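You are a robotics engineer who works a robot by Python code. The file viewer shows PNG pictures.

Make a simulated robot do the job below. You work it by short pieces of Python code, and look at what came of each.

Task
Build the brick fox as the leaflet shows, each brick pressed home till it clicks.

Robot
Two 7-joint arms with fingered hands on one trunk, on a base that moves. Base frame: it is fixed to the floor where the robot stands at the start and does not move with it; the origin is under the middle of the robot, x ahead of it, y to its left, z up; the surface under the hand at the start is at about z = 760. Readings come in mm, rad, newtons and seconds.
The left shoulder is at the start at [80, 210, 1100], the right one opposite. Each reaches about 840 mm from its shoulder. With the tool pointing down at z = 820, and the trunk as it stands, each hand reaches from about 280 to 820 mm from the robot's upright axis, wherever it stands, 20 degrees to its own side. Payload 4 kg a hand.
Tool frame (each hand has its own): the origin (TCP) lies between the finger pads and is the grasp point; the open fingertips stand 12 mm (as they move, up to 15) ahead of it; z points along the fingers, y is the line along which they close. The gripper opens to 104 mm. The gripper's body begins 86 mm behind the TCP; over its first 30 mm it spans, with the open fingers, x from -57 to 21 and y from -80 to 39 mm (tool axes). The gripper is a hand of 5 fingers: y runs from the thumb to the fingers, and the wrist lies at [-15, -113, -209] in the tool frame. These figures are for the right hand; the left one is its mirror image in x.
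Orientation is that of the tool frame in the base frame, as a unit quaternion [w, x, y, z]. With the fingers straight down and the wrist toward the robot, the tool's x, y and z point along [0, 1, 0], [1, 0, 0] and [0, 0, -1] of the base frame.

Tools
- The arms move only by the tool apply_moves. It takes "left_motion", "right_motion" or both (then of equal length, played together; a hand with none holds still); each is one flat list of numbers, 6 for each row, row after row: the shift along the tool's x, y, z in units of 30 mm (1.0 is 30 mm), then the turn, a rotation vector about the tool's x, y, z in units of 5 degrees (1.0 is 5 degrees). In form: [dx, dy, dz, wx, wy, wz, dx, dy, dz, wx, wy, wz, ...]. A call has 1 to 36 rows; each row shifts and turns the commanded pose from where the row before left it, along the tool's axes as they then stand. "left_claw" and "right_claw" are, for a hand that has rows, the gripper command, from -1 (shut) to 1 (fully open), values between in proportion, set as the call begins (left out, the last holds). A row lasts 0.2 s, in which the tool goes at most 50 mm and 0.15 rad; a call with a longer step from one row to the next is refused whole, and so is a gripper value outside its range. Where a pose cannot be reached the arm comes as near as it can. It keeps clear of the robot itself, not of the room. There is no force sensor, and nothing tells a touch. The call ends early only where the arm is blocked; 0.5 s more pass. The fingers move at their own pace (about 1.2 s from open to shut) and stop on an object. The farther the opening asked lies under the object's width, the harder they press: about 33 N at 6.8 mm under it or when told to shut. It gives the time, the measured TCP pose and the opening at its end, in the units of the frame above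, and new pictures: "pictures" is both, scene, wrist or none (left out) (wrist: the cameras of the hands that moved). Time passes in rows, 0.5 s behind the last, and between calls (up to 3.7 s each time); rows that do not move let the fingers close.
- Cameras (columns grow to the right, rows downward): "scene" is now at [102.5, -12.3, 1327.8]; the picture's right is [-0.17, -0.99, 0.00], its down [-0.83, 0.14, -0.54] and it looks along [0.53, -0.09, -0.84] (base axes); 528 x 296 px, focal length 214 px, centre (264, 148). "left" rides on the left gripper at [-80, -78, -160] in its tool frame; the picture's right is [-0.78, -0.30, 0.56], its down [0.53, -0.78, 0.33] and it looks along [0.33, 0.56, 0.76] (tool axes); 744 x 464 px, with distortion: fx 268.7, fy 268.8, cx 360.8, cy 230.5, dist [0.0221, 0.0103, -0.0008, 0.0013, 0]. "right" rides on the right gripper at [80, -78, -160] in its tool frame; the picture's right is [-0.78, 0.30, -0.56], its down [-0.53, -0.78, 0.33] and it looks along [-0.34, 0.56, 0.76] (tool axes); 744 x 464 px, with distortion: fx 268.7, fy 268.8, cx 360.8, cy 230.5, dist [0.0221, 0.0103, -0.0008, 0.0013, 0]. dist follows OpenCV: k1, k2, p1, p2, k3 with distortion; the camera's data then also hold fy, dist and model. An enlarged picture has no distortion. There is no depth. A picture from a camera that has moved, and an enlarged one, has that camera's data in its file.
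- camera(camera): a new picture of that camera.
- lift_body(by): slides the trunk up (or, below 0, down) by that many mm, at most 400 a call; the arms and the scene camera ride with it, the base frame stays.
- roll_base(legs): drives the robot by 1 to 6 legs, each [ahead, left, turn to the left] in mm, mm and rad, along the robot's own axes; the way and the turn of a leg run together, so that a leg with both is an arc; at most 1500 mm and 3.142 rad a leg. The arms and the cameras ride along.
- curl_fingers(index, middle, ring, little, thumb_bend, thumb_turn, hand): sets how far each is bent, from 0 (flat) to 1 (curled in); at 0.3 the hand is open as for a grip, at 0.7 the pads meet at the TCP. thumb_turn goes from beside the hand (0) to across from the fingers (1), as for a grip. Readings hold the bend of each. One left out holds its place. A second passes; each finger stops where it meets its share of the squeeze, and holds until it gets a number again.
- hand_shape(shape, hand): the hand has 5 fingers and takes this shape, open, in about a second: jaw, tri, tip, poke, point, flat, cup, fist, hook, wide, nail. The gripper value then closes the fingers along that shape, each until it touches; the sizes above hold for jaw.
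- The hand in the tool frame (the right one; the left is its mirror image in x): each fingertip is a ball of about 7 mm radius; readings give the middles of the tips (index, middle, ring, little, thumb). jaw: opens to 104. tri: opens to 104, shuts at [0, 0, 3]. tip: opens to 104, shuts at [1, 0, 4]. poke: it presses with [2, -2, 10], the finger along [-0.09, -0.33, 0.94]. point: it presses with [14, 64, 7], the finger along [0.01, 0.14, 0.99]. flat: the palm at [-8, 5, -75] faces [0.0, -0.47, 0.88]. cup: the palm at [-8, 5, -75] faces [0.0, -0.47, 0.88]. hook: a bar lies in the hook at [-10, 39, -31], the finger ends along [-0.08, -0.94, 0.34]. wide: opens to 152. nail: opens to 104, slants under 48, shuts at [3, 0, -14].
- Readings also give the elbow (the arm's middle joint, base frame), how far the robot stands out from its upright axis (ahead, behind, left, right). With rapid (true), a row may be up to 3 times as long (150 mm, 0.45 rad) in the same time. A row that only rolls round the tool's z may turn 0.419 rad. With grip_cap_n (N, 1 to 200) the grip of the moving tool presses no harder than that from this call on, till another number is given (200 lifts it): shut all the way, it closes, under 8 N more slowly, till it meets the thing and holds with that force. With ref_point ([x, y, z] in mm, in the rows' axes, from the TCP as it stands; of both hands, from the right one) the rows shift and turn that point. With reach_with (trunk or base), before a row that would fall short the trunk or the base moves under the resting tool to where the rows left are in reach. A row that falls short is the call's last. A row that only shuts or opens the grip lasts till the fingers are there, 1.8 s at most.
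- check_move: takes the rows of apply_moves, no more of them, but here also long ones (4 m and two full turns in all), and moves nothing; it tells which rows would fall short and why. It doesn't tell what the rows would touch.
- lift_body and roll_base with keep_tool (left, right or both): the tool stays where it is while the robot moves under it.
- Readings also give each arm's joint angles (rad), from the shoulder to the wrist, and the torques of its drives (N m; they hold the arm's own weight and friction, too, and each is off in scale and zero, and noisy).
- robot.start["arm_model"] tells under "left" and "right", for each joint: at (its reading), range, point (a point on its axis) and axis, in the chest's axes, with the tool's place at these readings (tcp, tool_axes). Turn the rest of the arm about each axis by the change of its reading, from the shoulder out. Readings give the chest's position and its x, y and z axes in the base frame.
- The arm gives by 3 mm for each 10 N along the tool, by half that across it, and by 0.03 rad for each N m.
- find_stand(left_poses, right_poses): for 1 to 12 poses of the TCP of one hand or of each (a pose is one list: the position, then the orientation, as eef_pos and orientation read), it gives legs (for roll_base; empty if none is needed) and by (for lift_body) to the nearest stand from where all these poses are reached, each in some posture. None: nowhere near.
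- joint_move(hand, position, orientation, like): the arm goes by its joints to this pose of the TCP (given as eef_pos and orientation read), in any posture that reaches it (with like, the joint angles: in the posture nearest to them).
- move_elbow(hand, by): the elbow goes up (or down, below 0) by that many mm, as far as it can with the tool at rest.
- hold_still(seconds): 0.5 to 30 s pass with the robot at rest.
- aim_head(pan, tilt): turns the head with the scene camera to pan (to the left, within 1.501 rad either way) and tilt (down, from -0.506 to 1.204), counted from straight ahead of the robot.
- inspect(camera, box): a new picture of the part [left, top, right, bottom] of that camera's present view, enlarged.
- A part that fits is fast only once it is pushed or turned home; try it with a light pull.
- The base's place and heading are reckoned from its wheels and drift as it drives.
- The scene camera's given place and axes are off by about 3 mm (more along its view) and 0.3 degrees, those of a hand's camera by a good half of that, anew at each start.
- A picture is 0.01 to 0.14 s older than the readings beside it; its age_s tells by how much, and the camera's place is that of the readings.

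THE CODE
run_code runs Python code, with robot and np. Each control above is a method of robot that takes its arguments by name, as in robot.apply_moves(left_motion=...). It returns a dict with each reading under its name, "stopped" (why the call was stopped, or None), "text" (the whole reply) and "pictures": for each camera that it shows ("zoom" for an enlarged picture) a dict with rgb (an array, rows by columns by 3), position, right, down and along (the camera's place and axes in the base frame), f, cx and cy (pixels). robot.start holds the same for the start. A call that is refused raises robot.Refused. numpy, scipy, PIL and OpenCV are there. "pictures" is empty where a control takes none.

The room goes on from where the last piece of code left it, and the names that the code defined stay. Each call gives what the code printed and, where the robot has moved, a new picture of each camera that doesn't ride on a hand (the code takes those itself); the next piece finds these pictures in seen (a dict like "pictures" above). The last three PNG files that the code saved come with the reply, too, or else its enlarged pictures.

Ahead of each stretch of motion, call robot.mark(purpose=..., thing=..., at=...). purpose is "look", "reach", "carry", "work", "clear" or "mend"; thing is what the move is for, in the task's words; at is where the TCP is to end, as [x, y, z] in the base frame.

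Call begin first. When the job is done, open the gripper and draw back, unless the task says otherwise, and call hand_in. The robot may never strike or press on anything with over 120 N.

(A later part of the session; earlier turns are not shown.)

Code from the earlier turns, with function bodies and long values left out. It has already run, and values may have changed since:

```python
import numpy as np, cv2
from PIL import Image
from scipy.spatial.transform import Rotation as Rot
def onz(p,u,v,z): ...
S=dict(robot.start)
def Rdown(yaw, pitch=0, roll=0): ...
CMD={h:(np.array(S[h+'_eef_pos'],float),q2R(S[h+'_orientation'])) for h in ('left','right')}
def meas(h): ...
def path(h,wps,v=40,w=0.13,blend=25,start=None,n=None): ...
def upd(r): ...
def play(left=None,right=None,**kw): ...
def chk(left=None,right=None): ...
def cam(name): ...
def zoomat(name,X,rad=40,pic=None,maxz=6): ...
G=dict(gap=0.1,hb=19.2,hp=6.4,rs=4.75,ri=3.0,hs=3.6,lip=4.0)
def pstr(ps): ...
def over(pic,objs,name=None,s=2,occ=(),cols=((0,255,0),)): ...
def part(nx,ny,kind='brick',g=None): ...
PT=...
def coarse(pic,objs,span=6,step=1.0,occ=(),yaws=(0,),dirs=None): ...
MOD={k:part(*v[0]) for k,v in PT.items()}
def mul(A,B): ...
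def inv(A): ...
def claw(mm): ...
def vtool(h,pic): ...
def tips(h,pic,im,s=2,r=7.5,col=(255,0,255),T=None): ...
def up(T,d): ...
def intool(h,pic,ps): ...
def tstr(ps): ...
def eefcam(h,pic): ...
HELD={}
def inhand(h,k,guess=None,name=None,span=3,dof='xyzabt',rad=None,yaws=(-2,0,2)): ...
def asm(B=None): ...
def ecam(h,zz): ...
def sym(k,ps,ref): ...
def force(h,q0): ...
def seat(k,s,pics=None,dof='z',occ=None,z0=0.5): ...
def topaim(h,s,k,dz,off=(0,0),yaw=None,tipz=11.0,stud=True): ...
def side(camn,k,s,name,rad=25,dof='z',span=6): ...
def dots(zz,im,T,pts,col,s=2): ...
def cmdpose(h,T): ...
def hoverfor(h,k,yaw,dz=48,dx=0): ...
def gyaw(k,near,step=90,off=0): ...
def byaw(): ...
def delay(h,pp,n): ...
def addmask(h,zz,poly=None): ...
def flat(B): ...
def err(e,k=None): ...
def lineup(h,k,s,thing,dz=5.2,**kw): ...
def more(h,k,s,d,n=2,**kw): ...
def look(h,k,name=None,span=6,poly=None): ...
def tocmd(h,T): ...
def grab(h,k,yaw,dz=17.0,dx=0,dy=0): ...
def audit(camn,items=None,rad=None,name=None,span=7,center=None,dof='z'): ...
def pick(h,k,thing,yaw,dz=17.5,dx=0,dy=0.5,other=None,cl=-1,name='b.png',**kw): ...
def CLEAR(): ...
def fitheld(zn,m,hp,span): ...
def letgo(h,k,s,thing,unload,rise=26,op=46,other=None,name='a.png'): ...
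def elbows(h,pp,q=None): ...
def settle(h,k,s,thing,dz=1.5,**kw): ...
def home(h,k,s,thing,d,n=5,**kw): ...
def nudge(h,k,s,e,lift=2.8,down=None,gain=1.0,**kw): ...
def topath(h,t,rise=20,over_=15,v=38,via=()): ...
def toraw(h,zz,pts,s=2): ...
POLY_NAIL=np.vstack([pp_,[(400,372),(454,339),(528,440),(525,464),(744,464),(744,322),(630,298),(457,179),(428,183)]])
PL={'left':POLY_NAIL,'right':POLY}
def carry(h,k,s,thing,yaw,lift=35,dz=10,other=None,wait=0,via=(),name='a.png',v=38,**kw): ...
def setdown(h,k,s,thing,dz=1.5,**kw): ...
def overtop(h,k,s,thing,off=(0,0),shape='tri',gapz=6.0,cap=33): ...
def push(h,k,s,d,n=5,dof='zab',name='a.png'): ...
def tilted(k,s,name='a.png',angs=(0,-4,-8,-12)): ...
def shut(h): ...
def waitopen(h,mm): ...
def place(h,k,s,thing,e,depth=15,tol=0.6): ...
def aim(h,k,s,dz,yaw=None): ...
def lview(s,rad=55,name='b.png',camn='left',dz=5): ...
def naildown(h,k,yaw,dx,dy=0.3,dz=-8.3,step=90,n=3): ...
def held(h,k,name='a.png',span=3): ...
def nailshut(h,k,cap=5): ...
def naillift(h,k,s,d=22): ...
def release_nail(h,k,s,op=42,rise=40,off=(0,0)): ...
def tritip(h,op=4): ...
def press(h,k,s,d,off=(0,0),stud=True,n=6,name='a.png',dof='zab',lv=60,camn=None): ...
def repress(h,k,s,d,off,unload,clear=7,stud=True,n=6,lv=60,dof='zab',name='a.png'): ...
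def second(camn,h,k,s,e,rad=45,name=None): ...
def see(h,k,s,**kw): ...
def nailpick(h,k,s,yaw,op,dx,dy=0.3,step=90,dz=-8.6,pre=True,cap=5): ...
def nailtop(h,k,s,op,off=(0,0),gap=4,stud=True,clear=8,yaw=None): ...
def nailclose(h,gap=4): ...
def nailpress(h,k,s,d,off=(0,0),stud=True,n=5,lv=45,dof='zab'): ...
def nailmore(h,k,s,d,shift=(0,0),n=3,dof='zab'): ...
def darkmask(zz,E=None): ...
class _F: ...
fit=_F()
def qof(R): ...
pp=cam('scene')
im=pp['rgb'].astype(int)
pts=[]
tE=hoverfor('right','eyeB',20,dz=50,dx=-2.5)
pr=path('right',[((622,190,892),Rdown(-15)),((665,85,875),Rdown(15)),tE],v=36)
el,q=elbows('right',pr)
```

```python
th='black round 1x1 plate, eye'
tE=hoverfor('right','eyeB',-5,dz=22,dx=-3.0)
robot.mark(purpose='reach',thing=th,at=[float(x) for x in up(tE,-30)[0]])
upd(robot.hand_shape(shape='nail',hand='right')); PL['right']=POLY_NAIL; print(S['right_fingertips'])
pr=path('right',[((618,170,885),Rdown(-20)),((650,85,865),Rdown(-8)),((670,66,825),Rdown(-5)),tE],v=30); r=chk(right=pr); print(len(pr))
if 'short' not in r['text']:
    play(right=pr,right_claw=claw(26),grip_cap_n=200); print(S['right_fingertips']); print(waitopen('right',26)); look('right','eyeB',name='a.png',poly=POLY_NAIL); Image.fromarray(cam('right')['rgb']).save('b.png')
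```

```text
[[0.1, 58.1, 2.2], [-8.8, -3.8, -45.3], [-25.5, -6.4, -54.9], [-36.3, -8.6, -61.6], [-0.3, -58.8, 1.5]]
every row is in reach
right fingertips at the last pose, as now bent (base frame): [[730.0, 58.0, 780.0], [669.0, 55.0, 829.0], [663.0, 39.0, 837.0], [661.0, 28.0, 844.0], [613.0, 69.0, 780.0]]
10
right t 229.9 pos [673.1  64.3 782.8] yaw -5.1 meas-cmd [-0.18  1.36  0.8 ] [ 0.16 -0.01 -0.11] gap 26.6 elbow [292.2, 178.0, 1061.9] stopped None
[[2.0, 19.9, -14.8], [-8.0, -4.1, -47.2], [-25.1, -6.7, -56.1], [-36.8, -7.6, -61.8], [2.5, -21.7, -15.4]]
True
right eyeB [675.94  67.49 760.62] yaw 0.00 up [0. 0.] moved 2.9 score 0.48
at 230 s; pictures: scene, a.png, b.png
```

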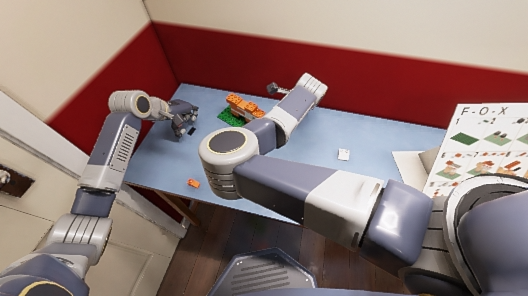

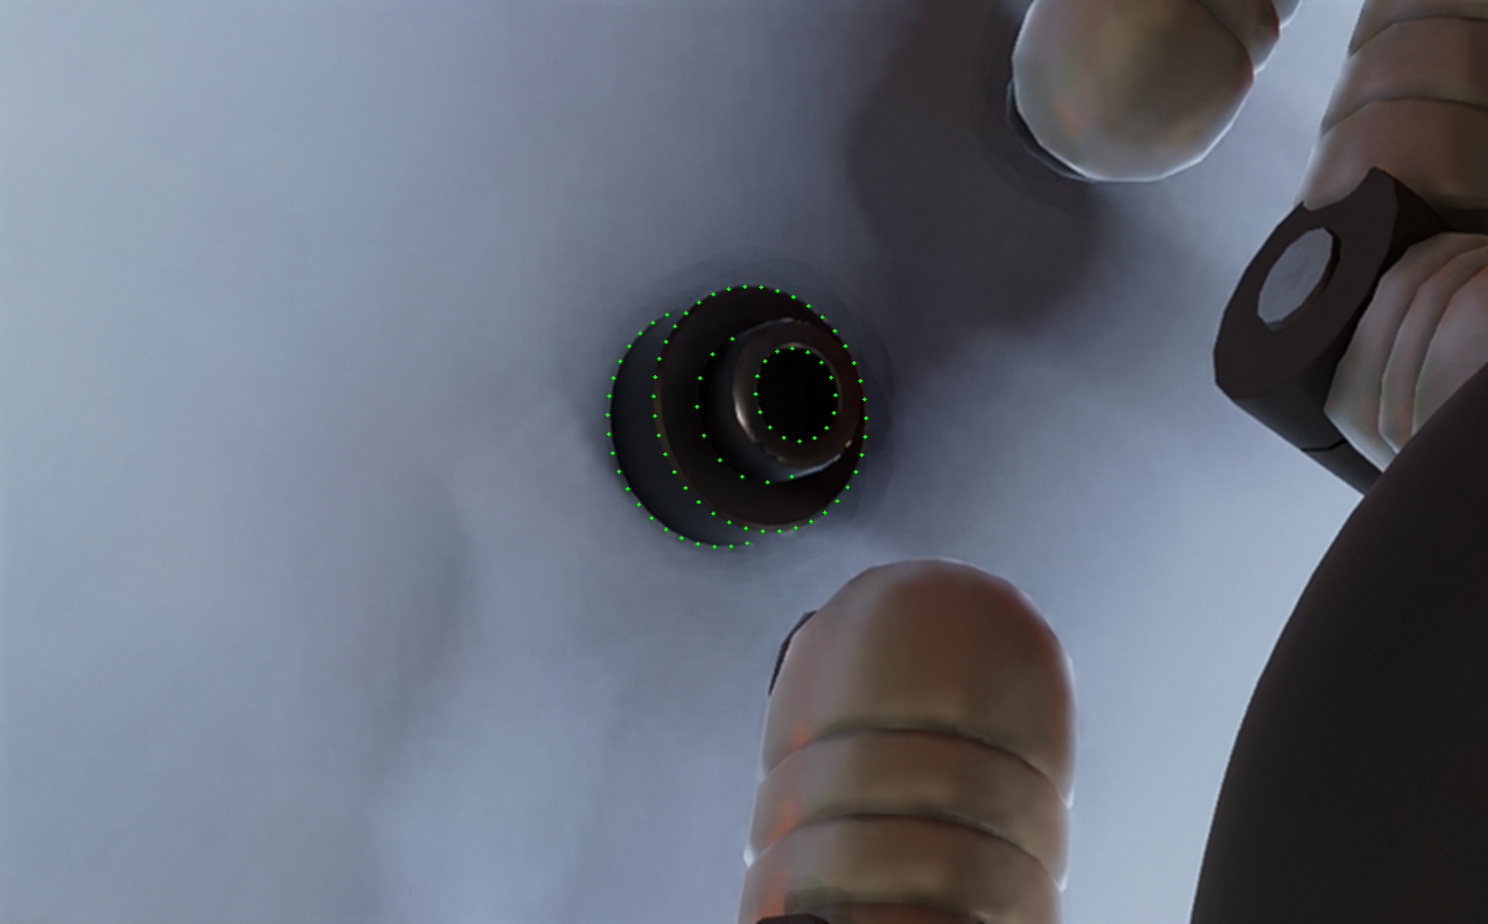

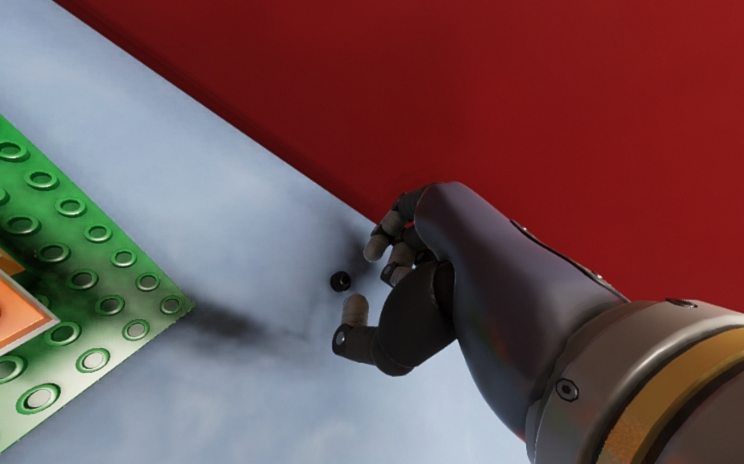

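```python
h,k='right','eyeB'
f=naildown(h,k,-5,-2.7,0.8,dz=-8.6,step=0)
E=meas(h); zz=look.zz; z_tab=E[0][2]+7.7
for gp in (0.25,0.35,0.45,0.55,0.65):
    m=part(1,1,'round',dict(G,gap=gp)); o=fit(zz,[(m,(np.r_[PT[k][1][0][:2],z_tab],np.eye(3)))],'xy',rngs=(4,3,2,2),verbose=False); s1=fit.score
    o2=fit(zz,o,'xyz',rngs=(3,2,2),verbose=False); print(gp,np.round(o[0][1][0],2),'%.3f'%s1,np.round(o2[0][1][0],2),'%.3f'%fit.score)
over(zz,o,'a.png');
```

```text
right t 230.9 pos [676.8  62.4 752.7] yaw -5.1 meas-cmd [ 0.12 -0.98  1.44] [ 0.24 -0.09 -0.21] gap 26.7 elbow [291.3, 169.6, 1041.3] stopped None
(array([-0.51,  0.26,  4.2 ]), np.float64(3.7)) [2.0, 19.9, -14.8] [2.5, -21.7, -15.4]
right eyeB [675.07  66.1  760.74] yaw 0.00 up [0. 0.] moved 1.6 score 0.44
 before closing [ 3.54 -2.04 -8.04] yaw 84.89 up [0.08 0.08]
0.25 [675.23  65.9  760.4 ] 0.420 [674.95  66.26 761.  ] 0.452
0.35 [675.1  66.  760.4] 0.341 [674.36  66.96 762.07] 0.393
0.45 [675.3   66.01 760.4 ] 0.353 [675.1   66.31 760.92] 0.377
0.55 [675.31  65.86 760.4 ] 0.421 [675.46  65.67 760.09] 0.436
0.65 [675.25  65.84 760.4 ] 0.366 [674.58  66.74 761.95] 0.420
at 231 s; pictures: scene, a.png
```

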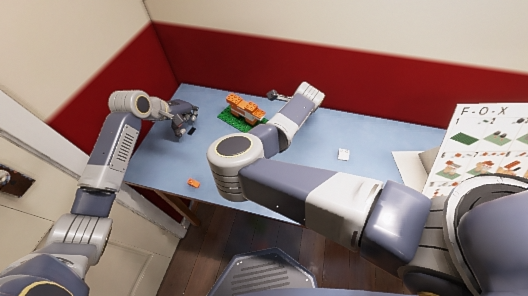

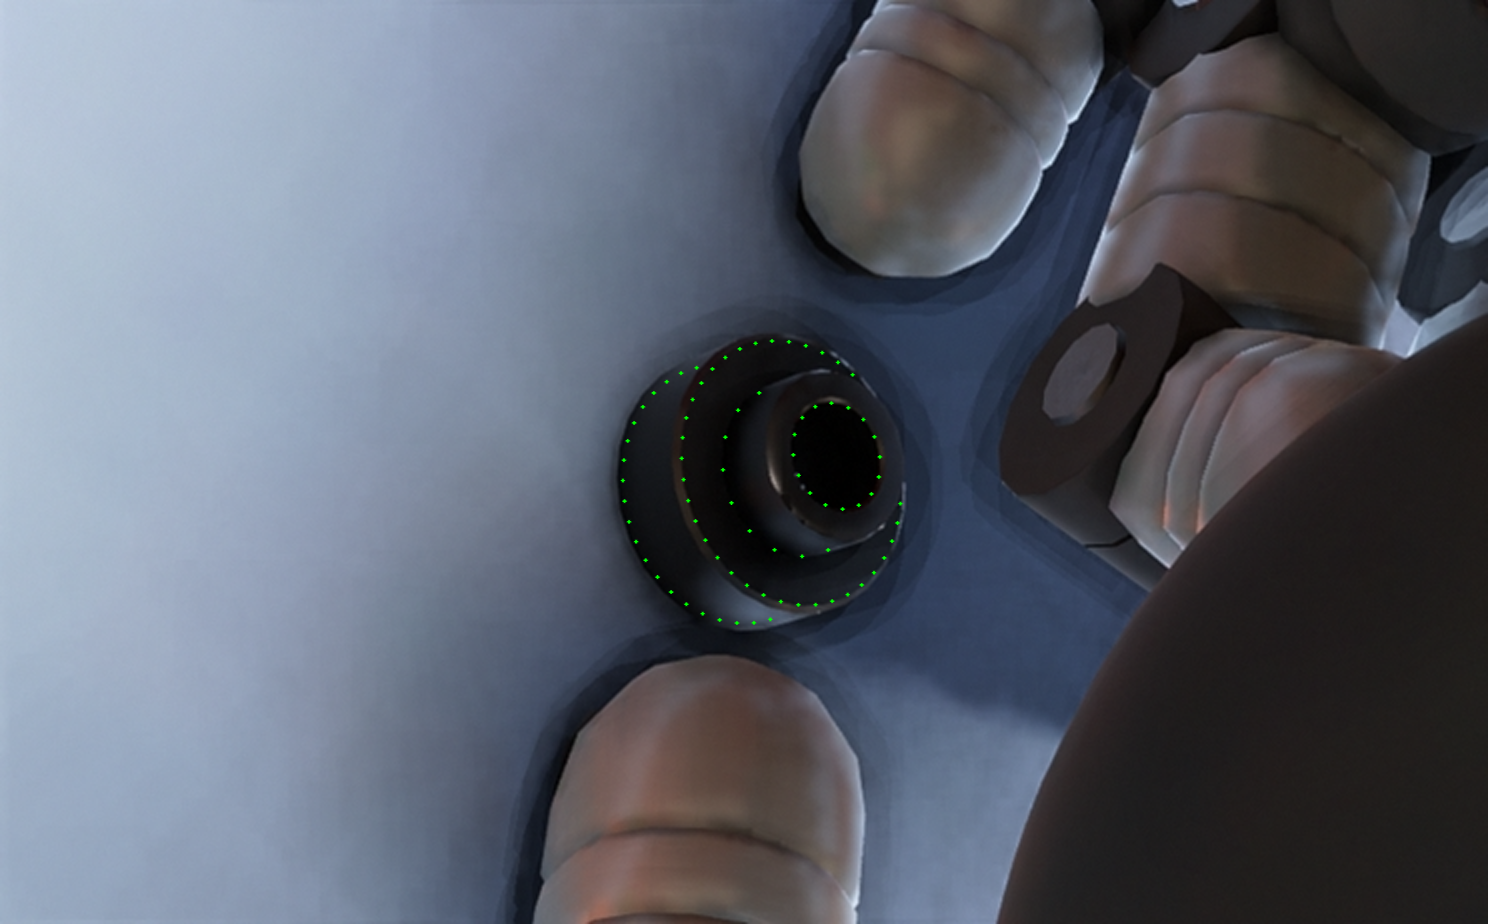

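```python
if nailshut(h,k)>0.25: naillift(h,k,'eye1')
```

```text
right t 231.6 pos [677.6  62.4 751.8] yaw -5.1 meas-cmd [ 0.92 -0.98  0.54] [ 0.24 -0.09 -0.21] gap 16.3 elbow [291.8, 170.7, 1042.0] stopped None
[2.8, 13.6, -13.9] [2.6, -16.2, -14.5]
eyeB in tool [ 2.65  0.18 -5.3 ] yaw 84.89 up [-0.19  0.22] z 757.1 score 0.37
right t 233.1 pos [675.5  64.4 773.8] yaw -5.1 meas-cmd [-1.18  1.02  0.54] [ 0.32 -0.01 -0.21] gap 9.7 elbow [289.0, 173.8, 1054.6] stopped None
[3.3, 10.8, -12.9] [3.2, -13.7, -14.7]
eyeB in tool [ 3.5  -1.11 -2.35] yaw 84.89 up [-0.44 -0.18] z 776.2 score 0.20
at 233 s; pictures: scene, a.png
```

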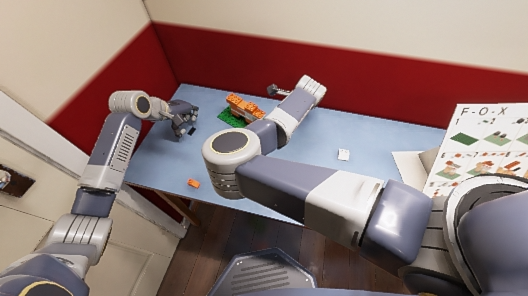

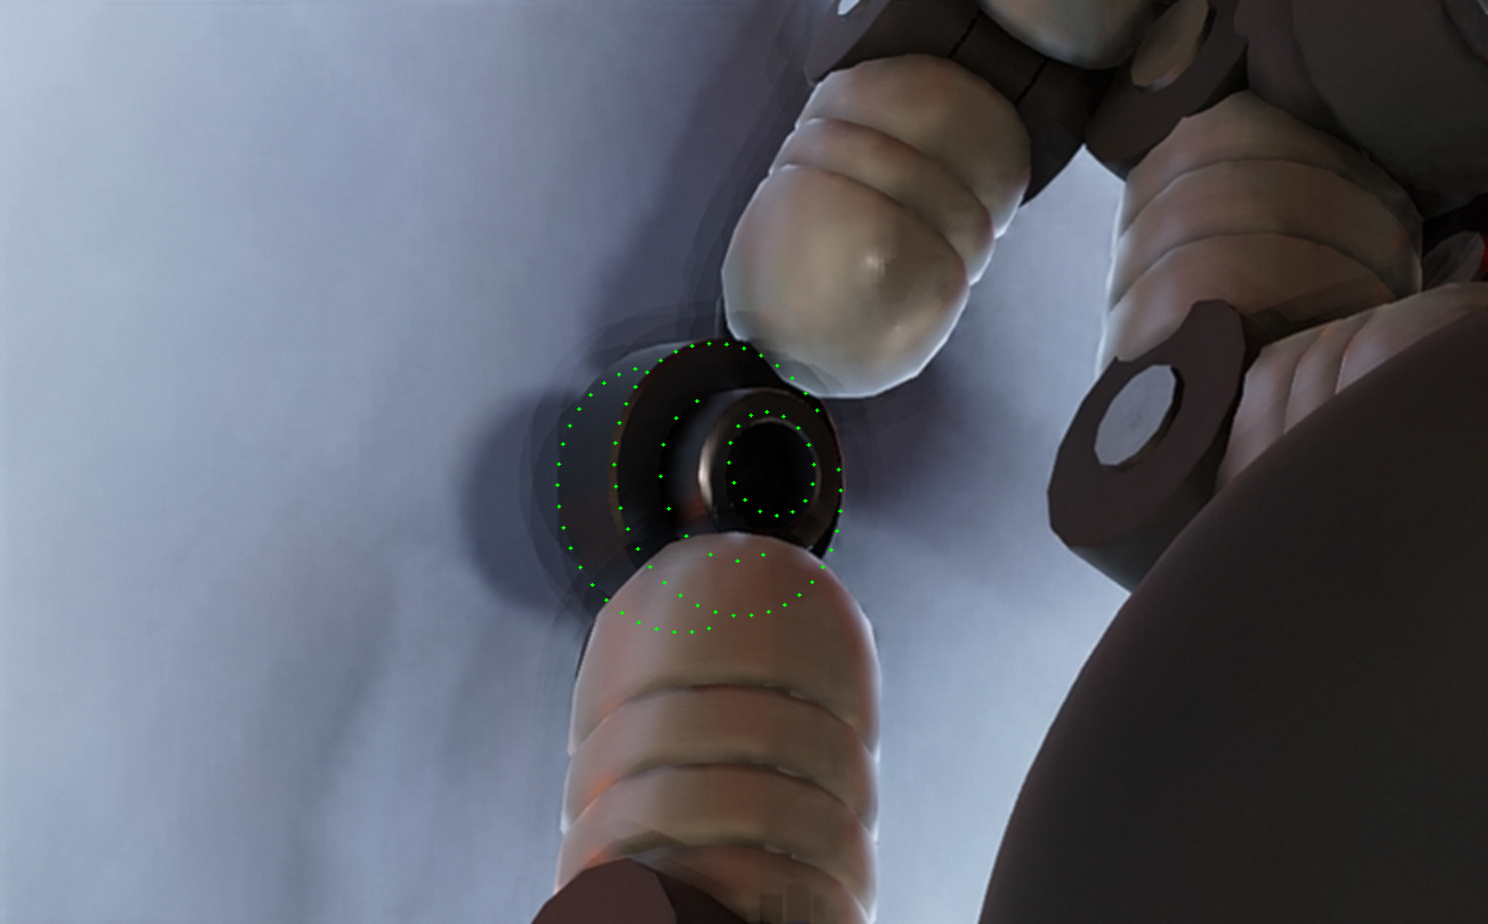

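```python
E=meas(h); m=MOD[k]; pp=ecam(h,cam(h)); hp=mul(E,(np.array([3.3,-1.3,-6.5]),HELD[h][1]))
zn=ecam(h,zoomat(h,hp[0]+[0,0,3],14,pp)); print(zn['f'],zn['cx'],zn['cy'])
g=(255*(zn['rgb']/255.)**0.55).astype(np.uint8); Image.fromarray(cv2.resize(g,None,fx=2,fy=2,interpolation=cv2.INTER_CUBIC)).save('a.png')
```

```text
1594.7 376.9 -56.3
at 233 s; pictures: a.png
```

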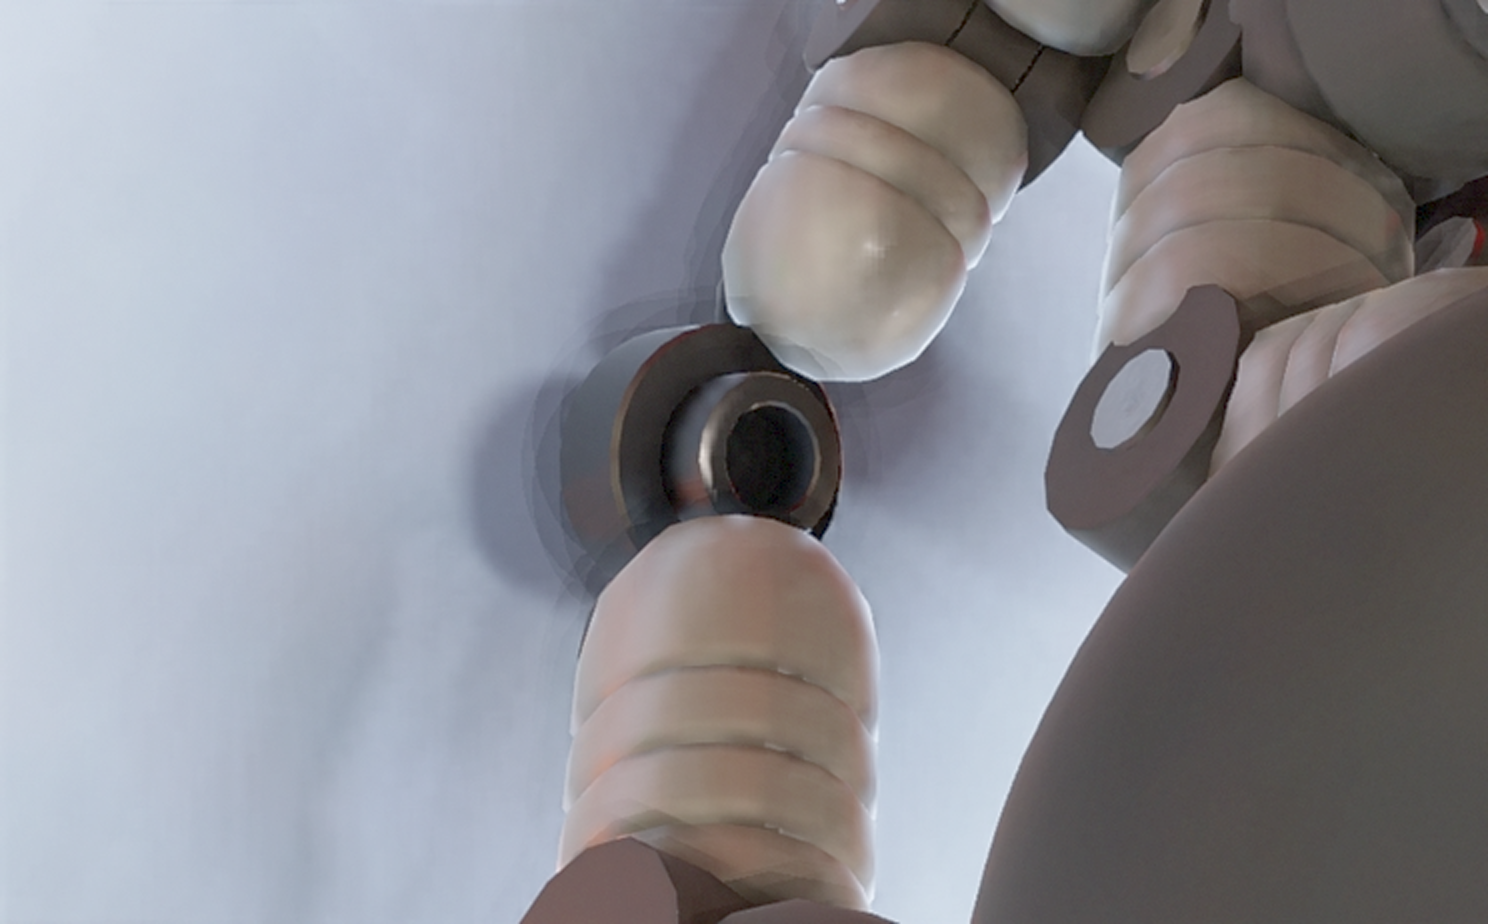

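```python
def tonorm(zz,P,s=2): return (np.array(P,float)/s-[zz['cx'],zz['cy']])/zz['f']
EYEM={'right':[tonorm(zn,[(735,215),(716,262),(716,312),(735,328),(760,338),(785,371),(830,387),(880,383),(920,365),(1000,220),(1030,140),(900,40),(810,70)]),
 tonorm(zn,[(627,553),(668,517),(720,508),(770,510),(817,532),(878,598),(888,924),(540,924),(572,660),(592,596)])]}
def eyepic(h,X,rad=14,gam=0.55,polys=None):
    pp=ecam(h,cam(h)); z=ecam(h,zoomat(h,X,rad,pp)); z={a:b for a,b in z.items() if a in('rgb','position','right','down','along','f','cx','cy')}
    z['rgb']=(255*(z['rgb']/255.)**gam).astype(np.uint8); mk=np.zeros(z['rgb'].shape[:2],np.uint8)
    for P in (EYEM[h] if polys is None else polys): cv2.fillPoly(mk,[(P*z['f']+[z['cx'],z['cy']]).astype(np.int32)],1)
    z['mask']=cv2.dilate(mk,np.ones((7,7),np.uint8)); return z
def eyefit(h,k,z,zs=(-8,-6.5,-5),tl=(-16,-8,0,8,16),tb=(-8,0,8),top=5):
    E=meas(h); m=MOD[k]; res=[]; H=HELD[h]; R0=Rdown(0)
    c0=mul(E,H); c0=c0[0]+c0[1]@[0,0,6.4]; ray=(c0-z['position'])/np.linalg.norm(c0-z['position'])
    for z_ in zs:
        for a in tl:
            for b in tb:
                R=E[1]@Rot.from_euler('xy',[a,b],degrees=True).as_matrix()@np.diag([1,-1,-1.]); zz_=(E[1].T@(c0-E[0]))[2]
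                c=c0+ray*((z_-6.4)-zz_)/(E[1].T@ray)[2]
                o=fit(z,[(m,(c-R@[0,0,6.4],R))],'xyzab',rngs=(6,4,3,2,2),verbose=False,prior={'z':0.7,'a':4,'b':4}); res.append((fit.score,o))
    res.sort(key=lambda x:-x[0])
    for s_,o in res[:top]: print('%.3f'%s_,tstr(mul(inv(E),o[0][1])))
    return res[0][1]
z=eyepic(h,hp[0]+[0,0,3]); o=eyefit(h,k,z,top=10); over(z,o,'a.png');
```

```text
0.434 [ 5.86 -2.47 -6.35] yaw -0.02 up [-3.16 -7.47]
0.431 [ 5.15 -1.56 -4.92] yaw -0.01 up [-3.26 -8.26]
0.430 [ 5.22 -1.6  -5.02] yaw -0.04 up [-3.47 -8.33]
0.430 [ 5.88 -2.38 -6.28] yaw 0.01 up [-3.51 -7.78]
0.429 [ 4.94 -1.35 -5.15] yaw -0.32 up [-1.56 -9.97]
0.429 [ 5.31 -1.65 -5.15] yaw 0.78 up [-3.54 -8.55]
0.428 [ 5.21 -1.57 -5.02] yaw 0.24 up [-3.35 -8.54]
0.423 [ 5.14 -1.61 -4.96] yaw 0.00 up [-3.03 -8.09]
0.415 [ 5.92 -2.38 -6.35] yaw 0.28 up [-3.63 -8.06]
0.402 [ 6.07 -2.44 -6.53] yaw 0.85 up [-4.   -8.22]
at 233 s; pictures: a.png
```

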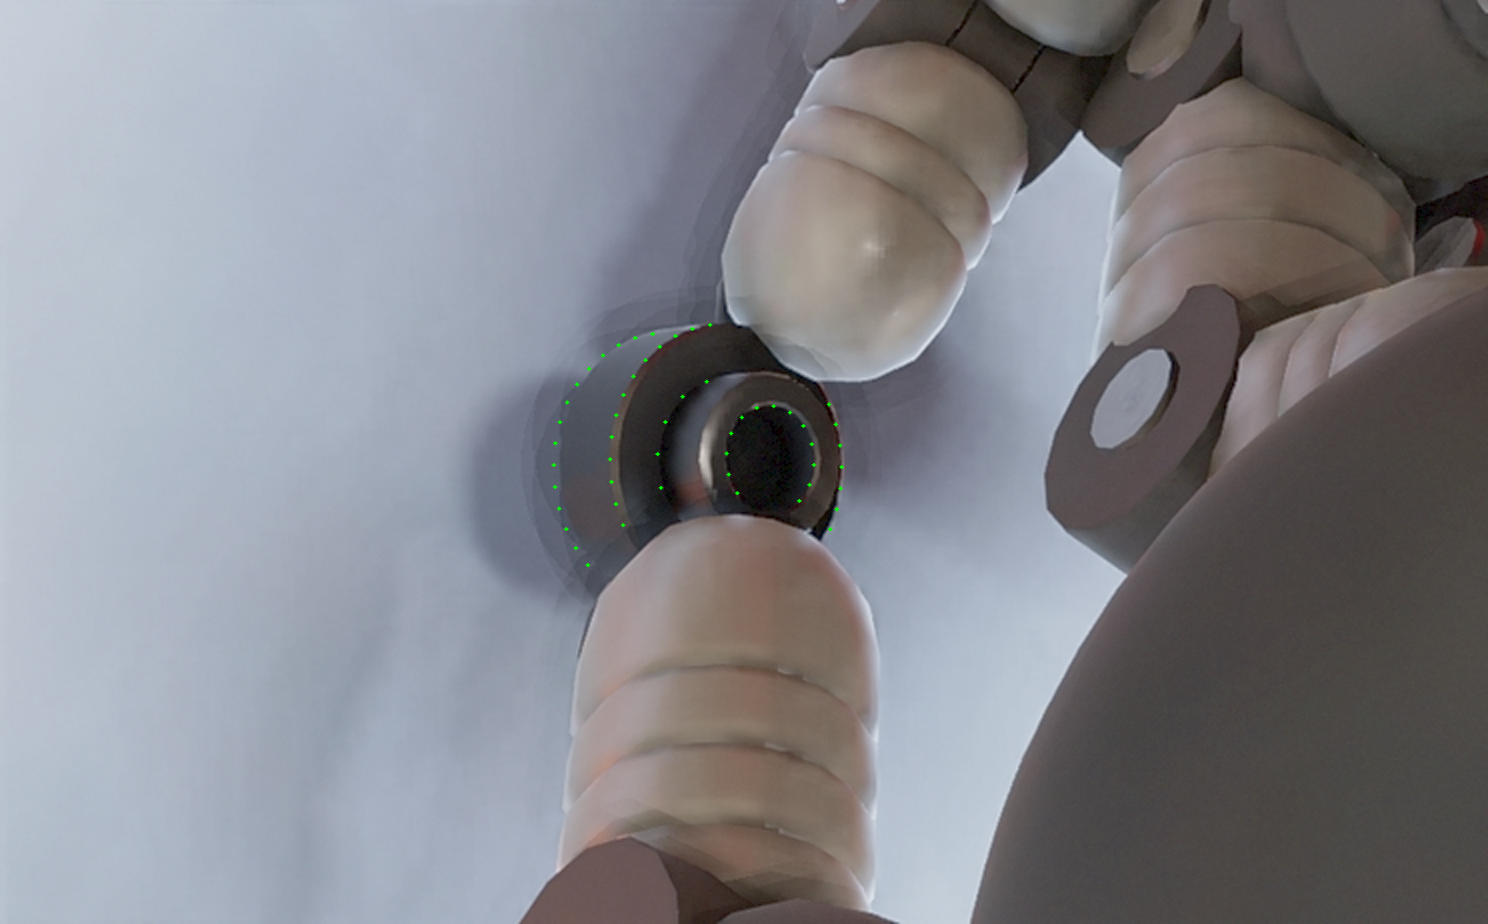

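```python
HELD['right']=mul(inv(meas('right')),o[0][1]); z_before=z['rgb'].copy()
h,k='left','btile'; th='black 1x2 tile, nose'
print(nailpick(h,k,'nose',-13,42,2.2,dy=0.5,step=180,pre=False))
E=meas('right'); hp=mul(E,HELD['right']); z=eyepic('right',hp[0]+[0,0,3]); o=eyefit('right','eyeB',z,top=4); over(z,o,'b.png'); print(S['right_fingertips'])
```

```text
left btile [541.08 430.17 760.22] yaw -14.39 up [0. 0.] moved 2.1 score 0.71
left t 234.1 pos [542.4 431.1 754. ] yaw -14.1 meas-cmd [1.86 0.37 1.74] [0.18 0.14 0.1 ] gap 42.5 elbow [137.6, 460.6, 904.1] stopped None
(array([-0.14,  1.4 ,  3.95]), np.float64(3.8)) [-0.9, 28.8, -13.8] [-2.1, -29.1, -15.1]
left btile [542.79 429.53 760.27] yaw -14.26 up [0. 0.] moved 1.8 score 0.68
 before closing [-1.41  0.75 -6.27] yaw 90.20 up [ 0.16 -0.02]
left t 235.0 pos [542.9 430.6 753.9] yaw -14.1 meas-cmd [ 2.36 -0.13  1.64] [ 0.  -0.   0.1] gap 28.6 elbow [140.0, 459.1, 901.3] stopped None
[-2.5, 20.2, -13.6] [-2.3, -23.0, -15.2]
btile in tool [-1.04 -1.49 -6.66] yaw 90.38 up [-0.12  0.73] z 760.6 score 0.69
left t 236.4 pos [541.3 429.6 774.5] yaw -14.1 meas-cmd [ 0.76 -1.13  0.24] [0.02 0.16 0.1 ] gap 26.3 elbow [143.1, 468.4, 908.3] stopped None
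[-3.5, 19.5, -12.9] [-1.8, -22.4, -14.6]
btile in tool [-1.43 -1.01 -6.43] yaw 90.38 up [-5.02  1.04] z 780.9 score 0.84
True
0.454 [ 5.99 -2.36 -6.28] yaw -0.00 up [-3.92 -7.97]
0.448 [ 6.06 -2.39 -6.36] yaw -0.01 up [-4.16 -8.04]
0.440 [ 6.05 -2.36 -6.36] yaw 0.30 up [-4.06 -8.28]
0.439 [ 6.14 -2.45 -6.51] yaw 0.86 up [-4.18 -8.26]
[[4.3, 11.1, -13.7], [-8.0, -3.0, -56.9], [-24.7, -6.3, -64.1], [-37.3, -5.7, -70.2], [3.2, -13.7, -14.7]]
at 236 s; pictures: scene, a.png, b.png
```

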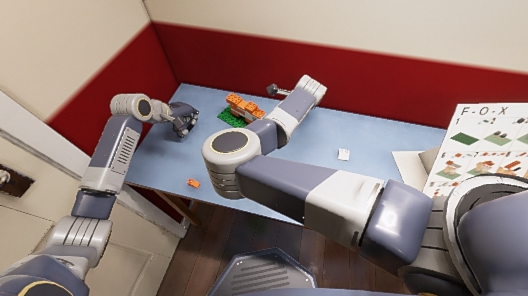

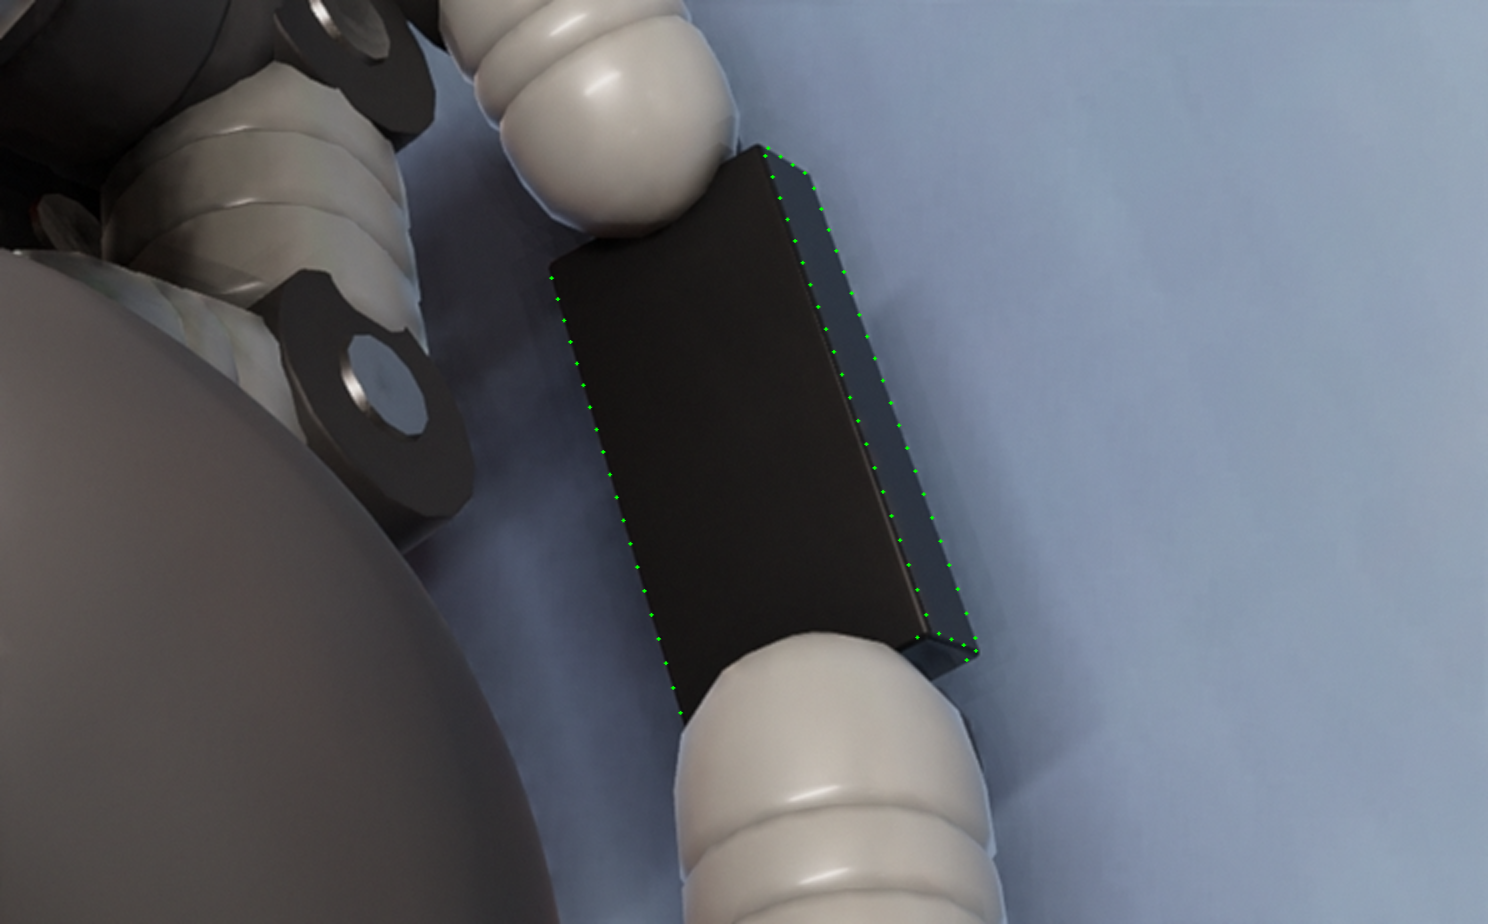

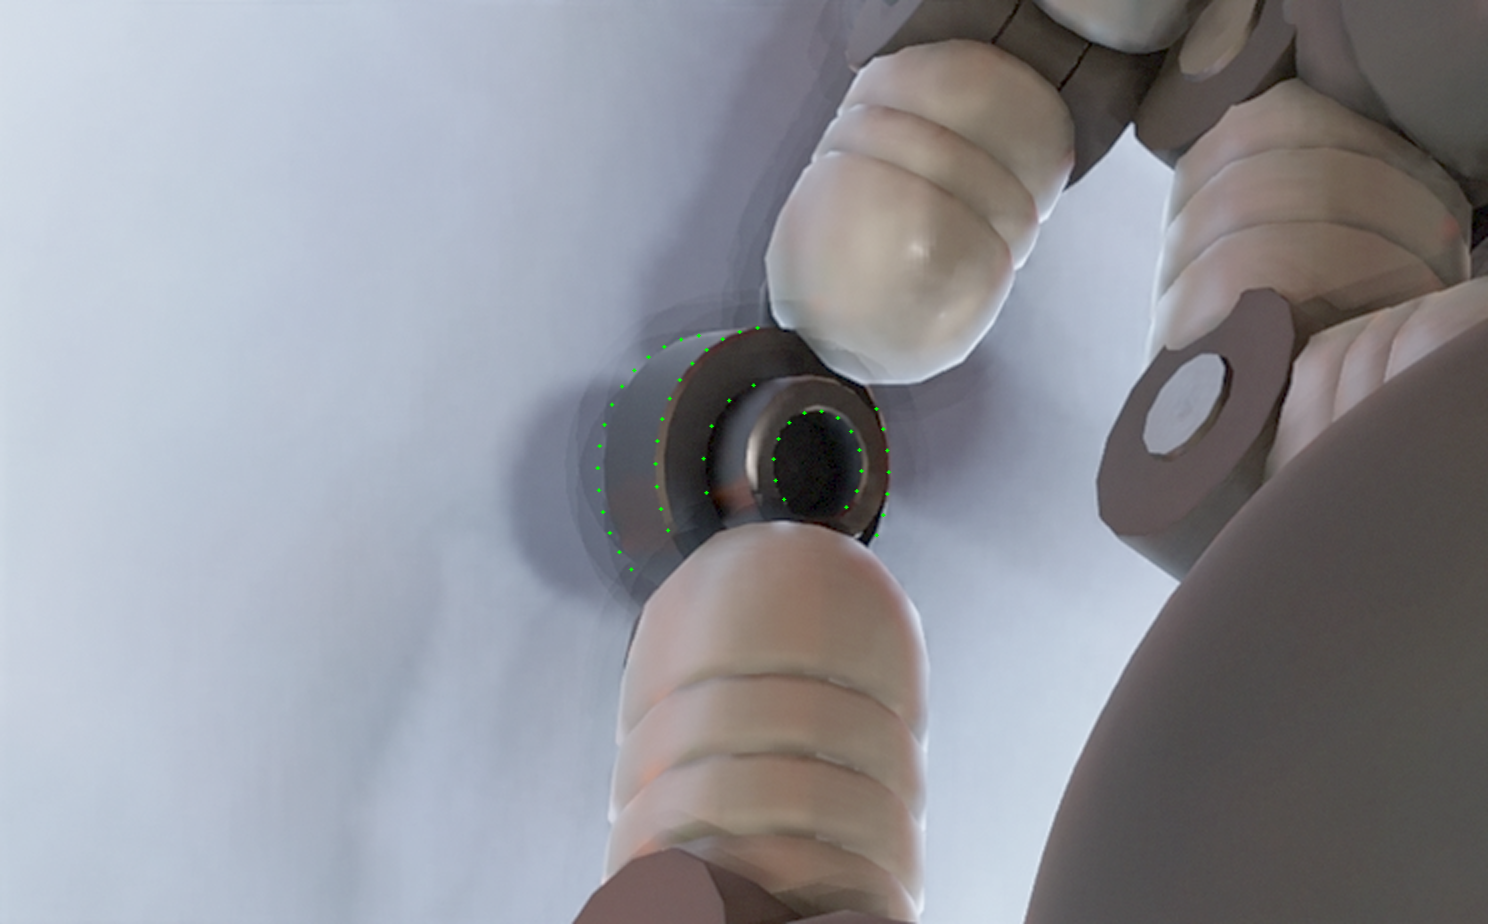

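```python
c=CMD['right']; pr=path('right',[((655,10,795),Rdown(-5)),((615,-95,790),Rdown(-5)),((612,-105,776),Rdown(-5))],v=28)
el,q=elbows('right',pr); print(np.round(el[-1]))
OFF=np.zeros(3); c=CMD['left']
e=carry(h,k,'nose',th,byaw()+90,lift=60,dz=10,v=34,other={'right':pr},via=[((535,330,860),Rdown(-18)),((548,235,872),Rdown(-22))])
E=meas('right'); hp=mul(E,HELD['right']); z=eyepic('right',hp[0]+[0,0,3]); o=eyefit('right','eyeB',z,top=2); over(z,o,'b.png');
```

```text
[ 330.  138. 1012.]
every row is in reach
left fingertips at the last pose, as now bent (base frame): [[612.0, 181.0, 860.0], [597.0, 205.0, 903.0], [601.0, 222.0, 908.0], [605.0, 233.0, 912.0], [574.0, 200.0, 861.0]]
right fingertips at the last pose, as now bent (base frame): [[622.0, -102.0, 789.0], [607.0, -112.0, 833.0], [603.0, -129.0, 840.0], [602.0, -141.0, 846.0], [597.0, -100.0, 791.0]]
left t 240.2 pos [594.6 189.9 846.9] yaw -25.1 meas-cmd [ 0.44 -1.01  0.62] [ 0.19  0.17 -0.2 ] gap 26.2 elbow [251.1, 406.8, 953.5] stopped None
right t 240.2 pos [ 611.5 -104.4  776.2] yaw -5.1 meas-cmd [-0.5  0.6  0.2] [ 0.16 -0.01 -0.11] gap 10.6 elbow [331.2, 140.4, 1013.8] stopped None
base [622.66 253.65 760.74] yaw -115.18 up [0.02 0.01] score 0.57
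btile in tool [-1.5  -1.28 -6.61] yaw 90.08 up [-7.06  1.84] score 0.79
btile rel. to slot [0.32 1.41 9.63] yaw -0.11 up [ 0.74 -2.2 ]
0.486 [ 5.12 -1.47 -5.53] yaw -0.18 up [ -1.63 -12.52]
0.459 [ 5.57 -2.   -6.57] yaw -0.19 up [ -1.29 -12.52]
at 240 s; pictures: scene, a.png, b.png
```

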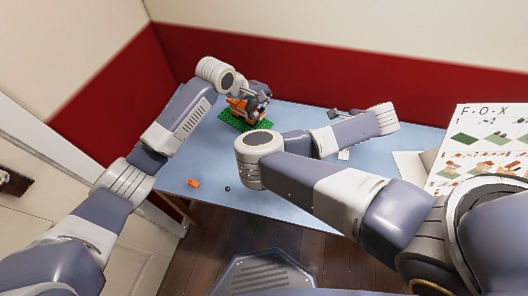

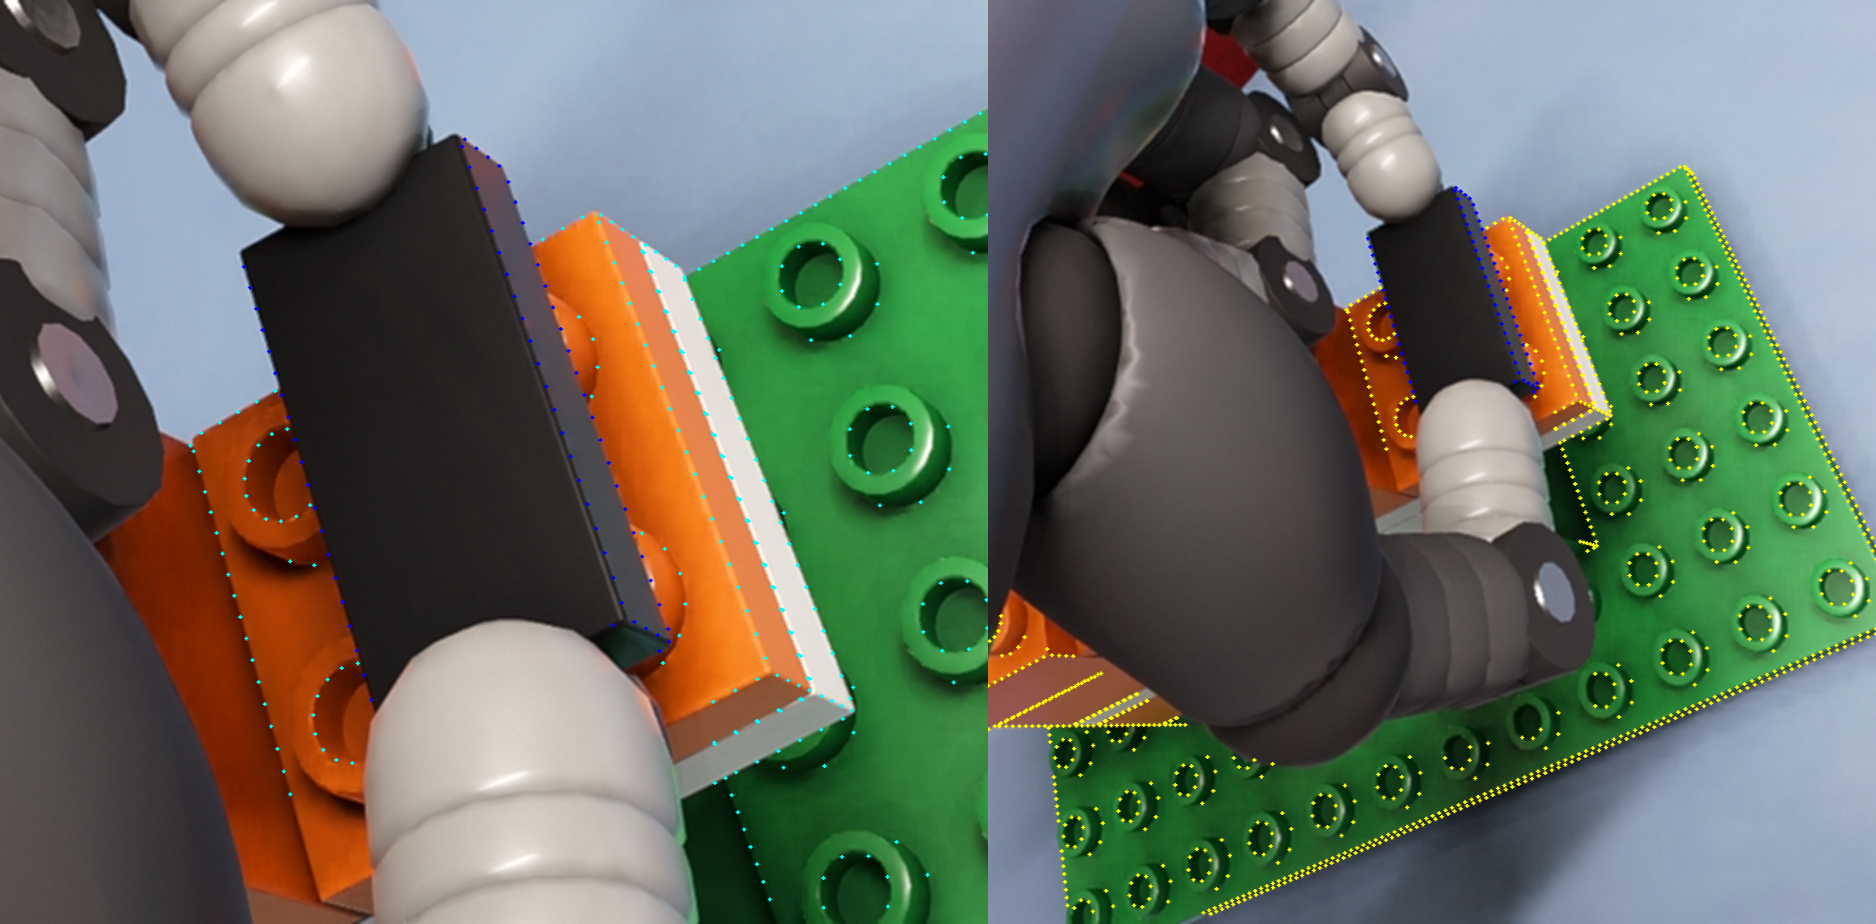

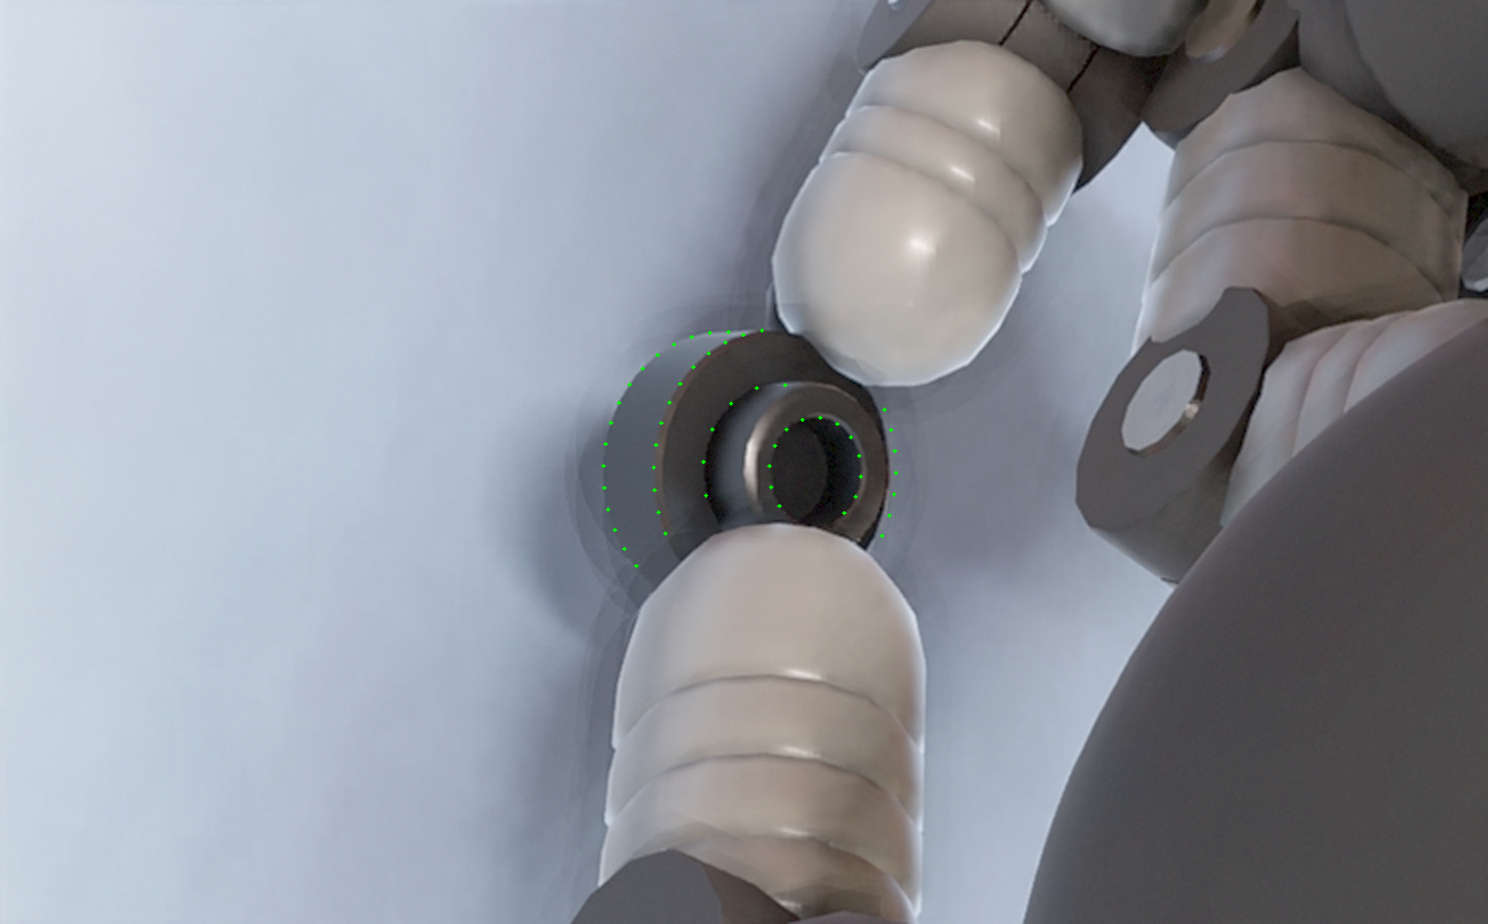

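```python
e=settle(h,k,'nose',th,dz=1.8)
if err(e,k)>0.55 and err(e,k)<2.5 and see.hs>0.35: e=nudge(h,k,'nose',e,lift=2.2,down=2.8)
print(err(e,k)); lview('nose',40,camn='scene');
```

```text
left t 241.3 pos [594.5 190.5 841.9] yaw -24.7 meas-cmd [1.26 0.99 3.45] [-0.08 -0.09 -0.08] gap 26.3 elbow [245.5, 407.7, 947.5] stopped None
force (array([-1.32,  1.3 ,  4.32]), np.float64(3.2))
base [623.27 255.42 762.91] yaw -115.29 up [0.12 0.11] score 0.57
btile in tool [-1.29 -0.83 -6.3 ] yaw 90.24 up [-4.32  1.5 ] score 0.81
btile rel. to slot [0.56 0.3  1.98] yaw 0.11 up [-0.76  2.76]
left t 242.1 pos [594.5 190.4 841.9] yaw -24.7 meas-cmd [1.89 0.92 4.05] [-0.08 -0.09  0.02] gap 26.3 elbow [245.5, 407.7, 947.5] stopped None
force (array([-1.73,  1.36,  4.7 ]), np.float64(3.3))
base [623.3  255.34 762.8 ] yaw -115.26 up [0.1  0.14] score 0.57
btile in tool [-1.25 -0.82 -6.26] yaw 90.18 up [-4.79  1.65] score 0.81
btile rel. to slot [0.56 0.27 2.02] yaw 0.12 up [-0.58  2.27]
0.6365498957808184
at 242 s; pictures: scene, a.png, b.png
```

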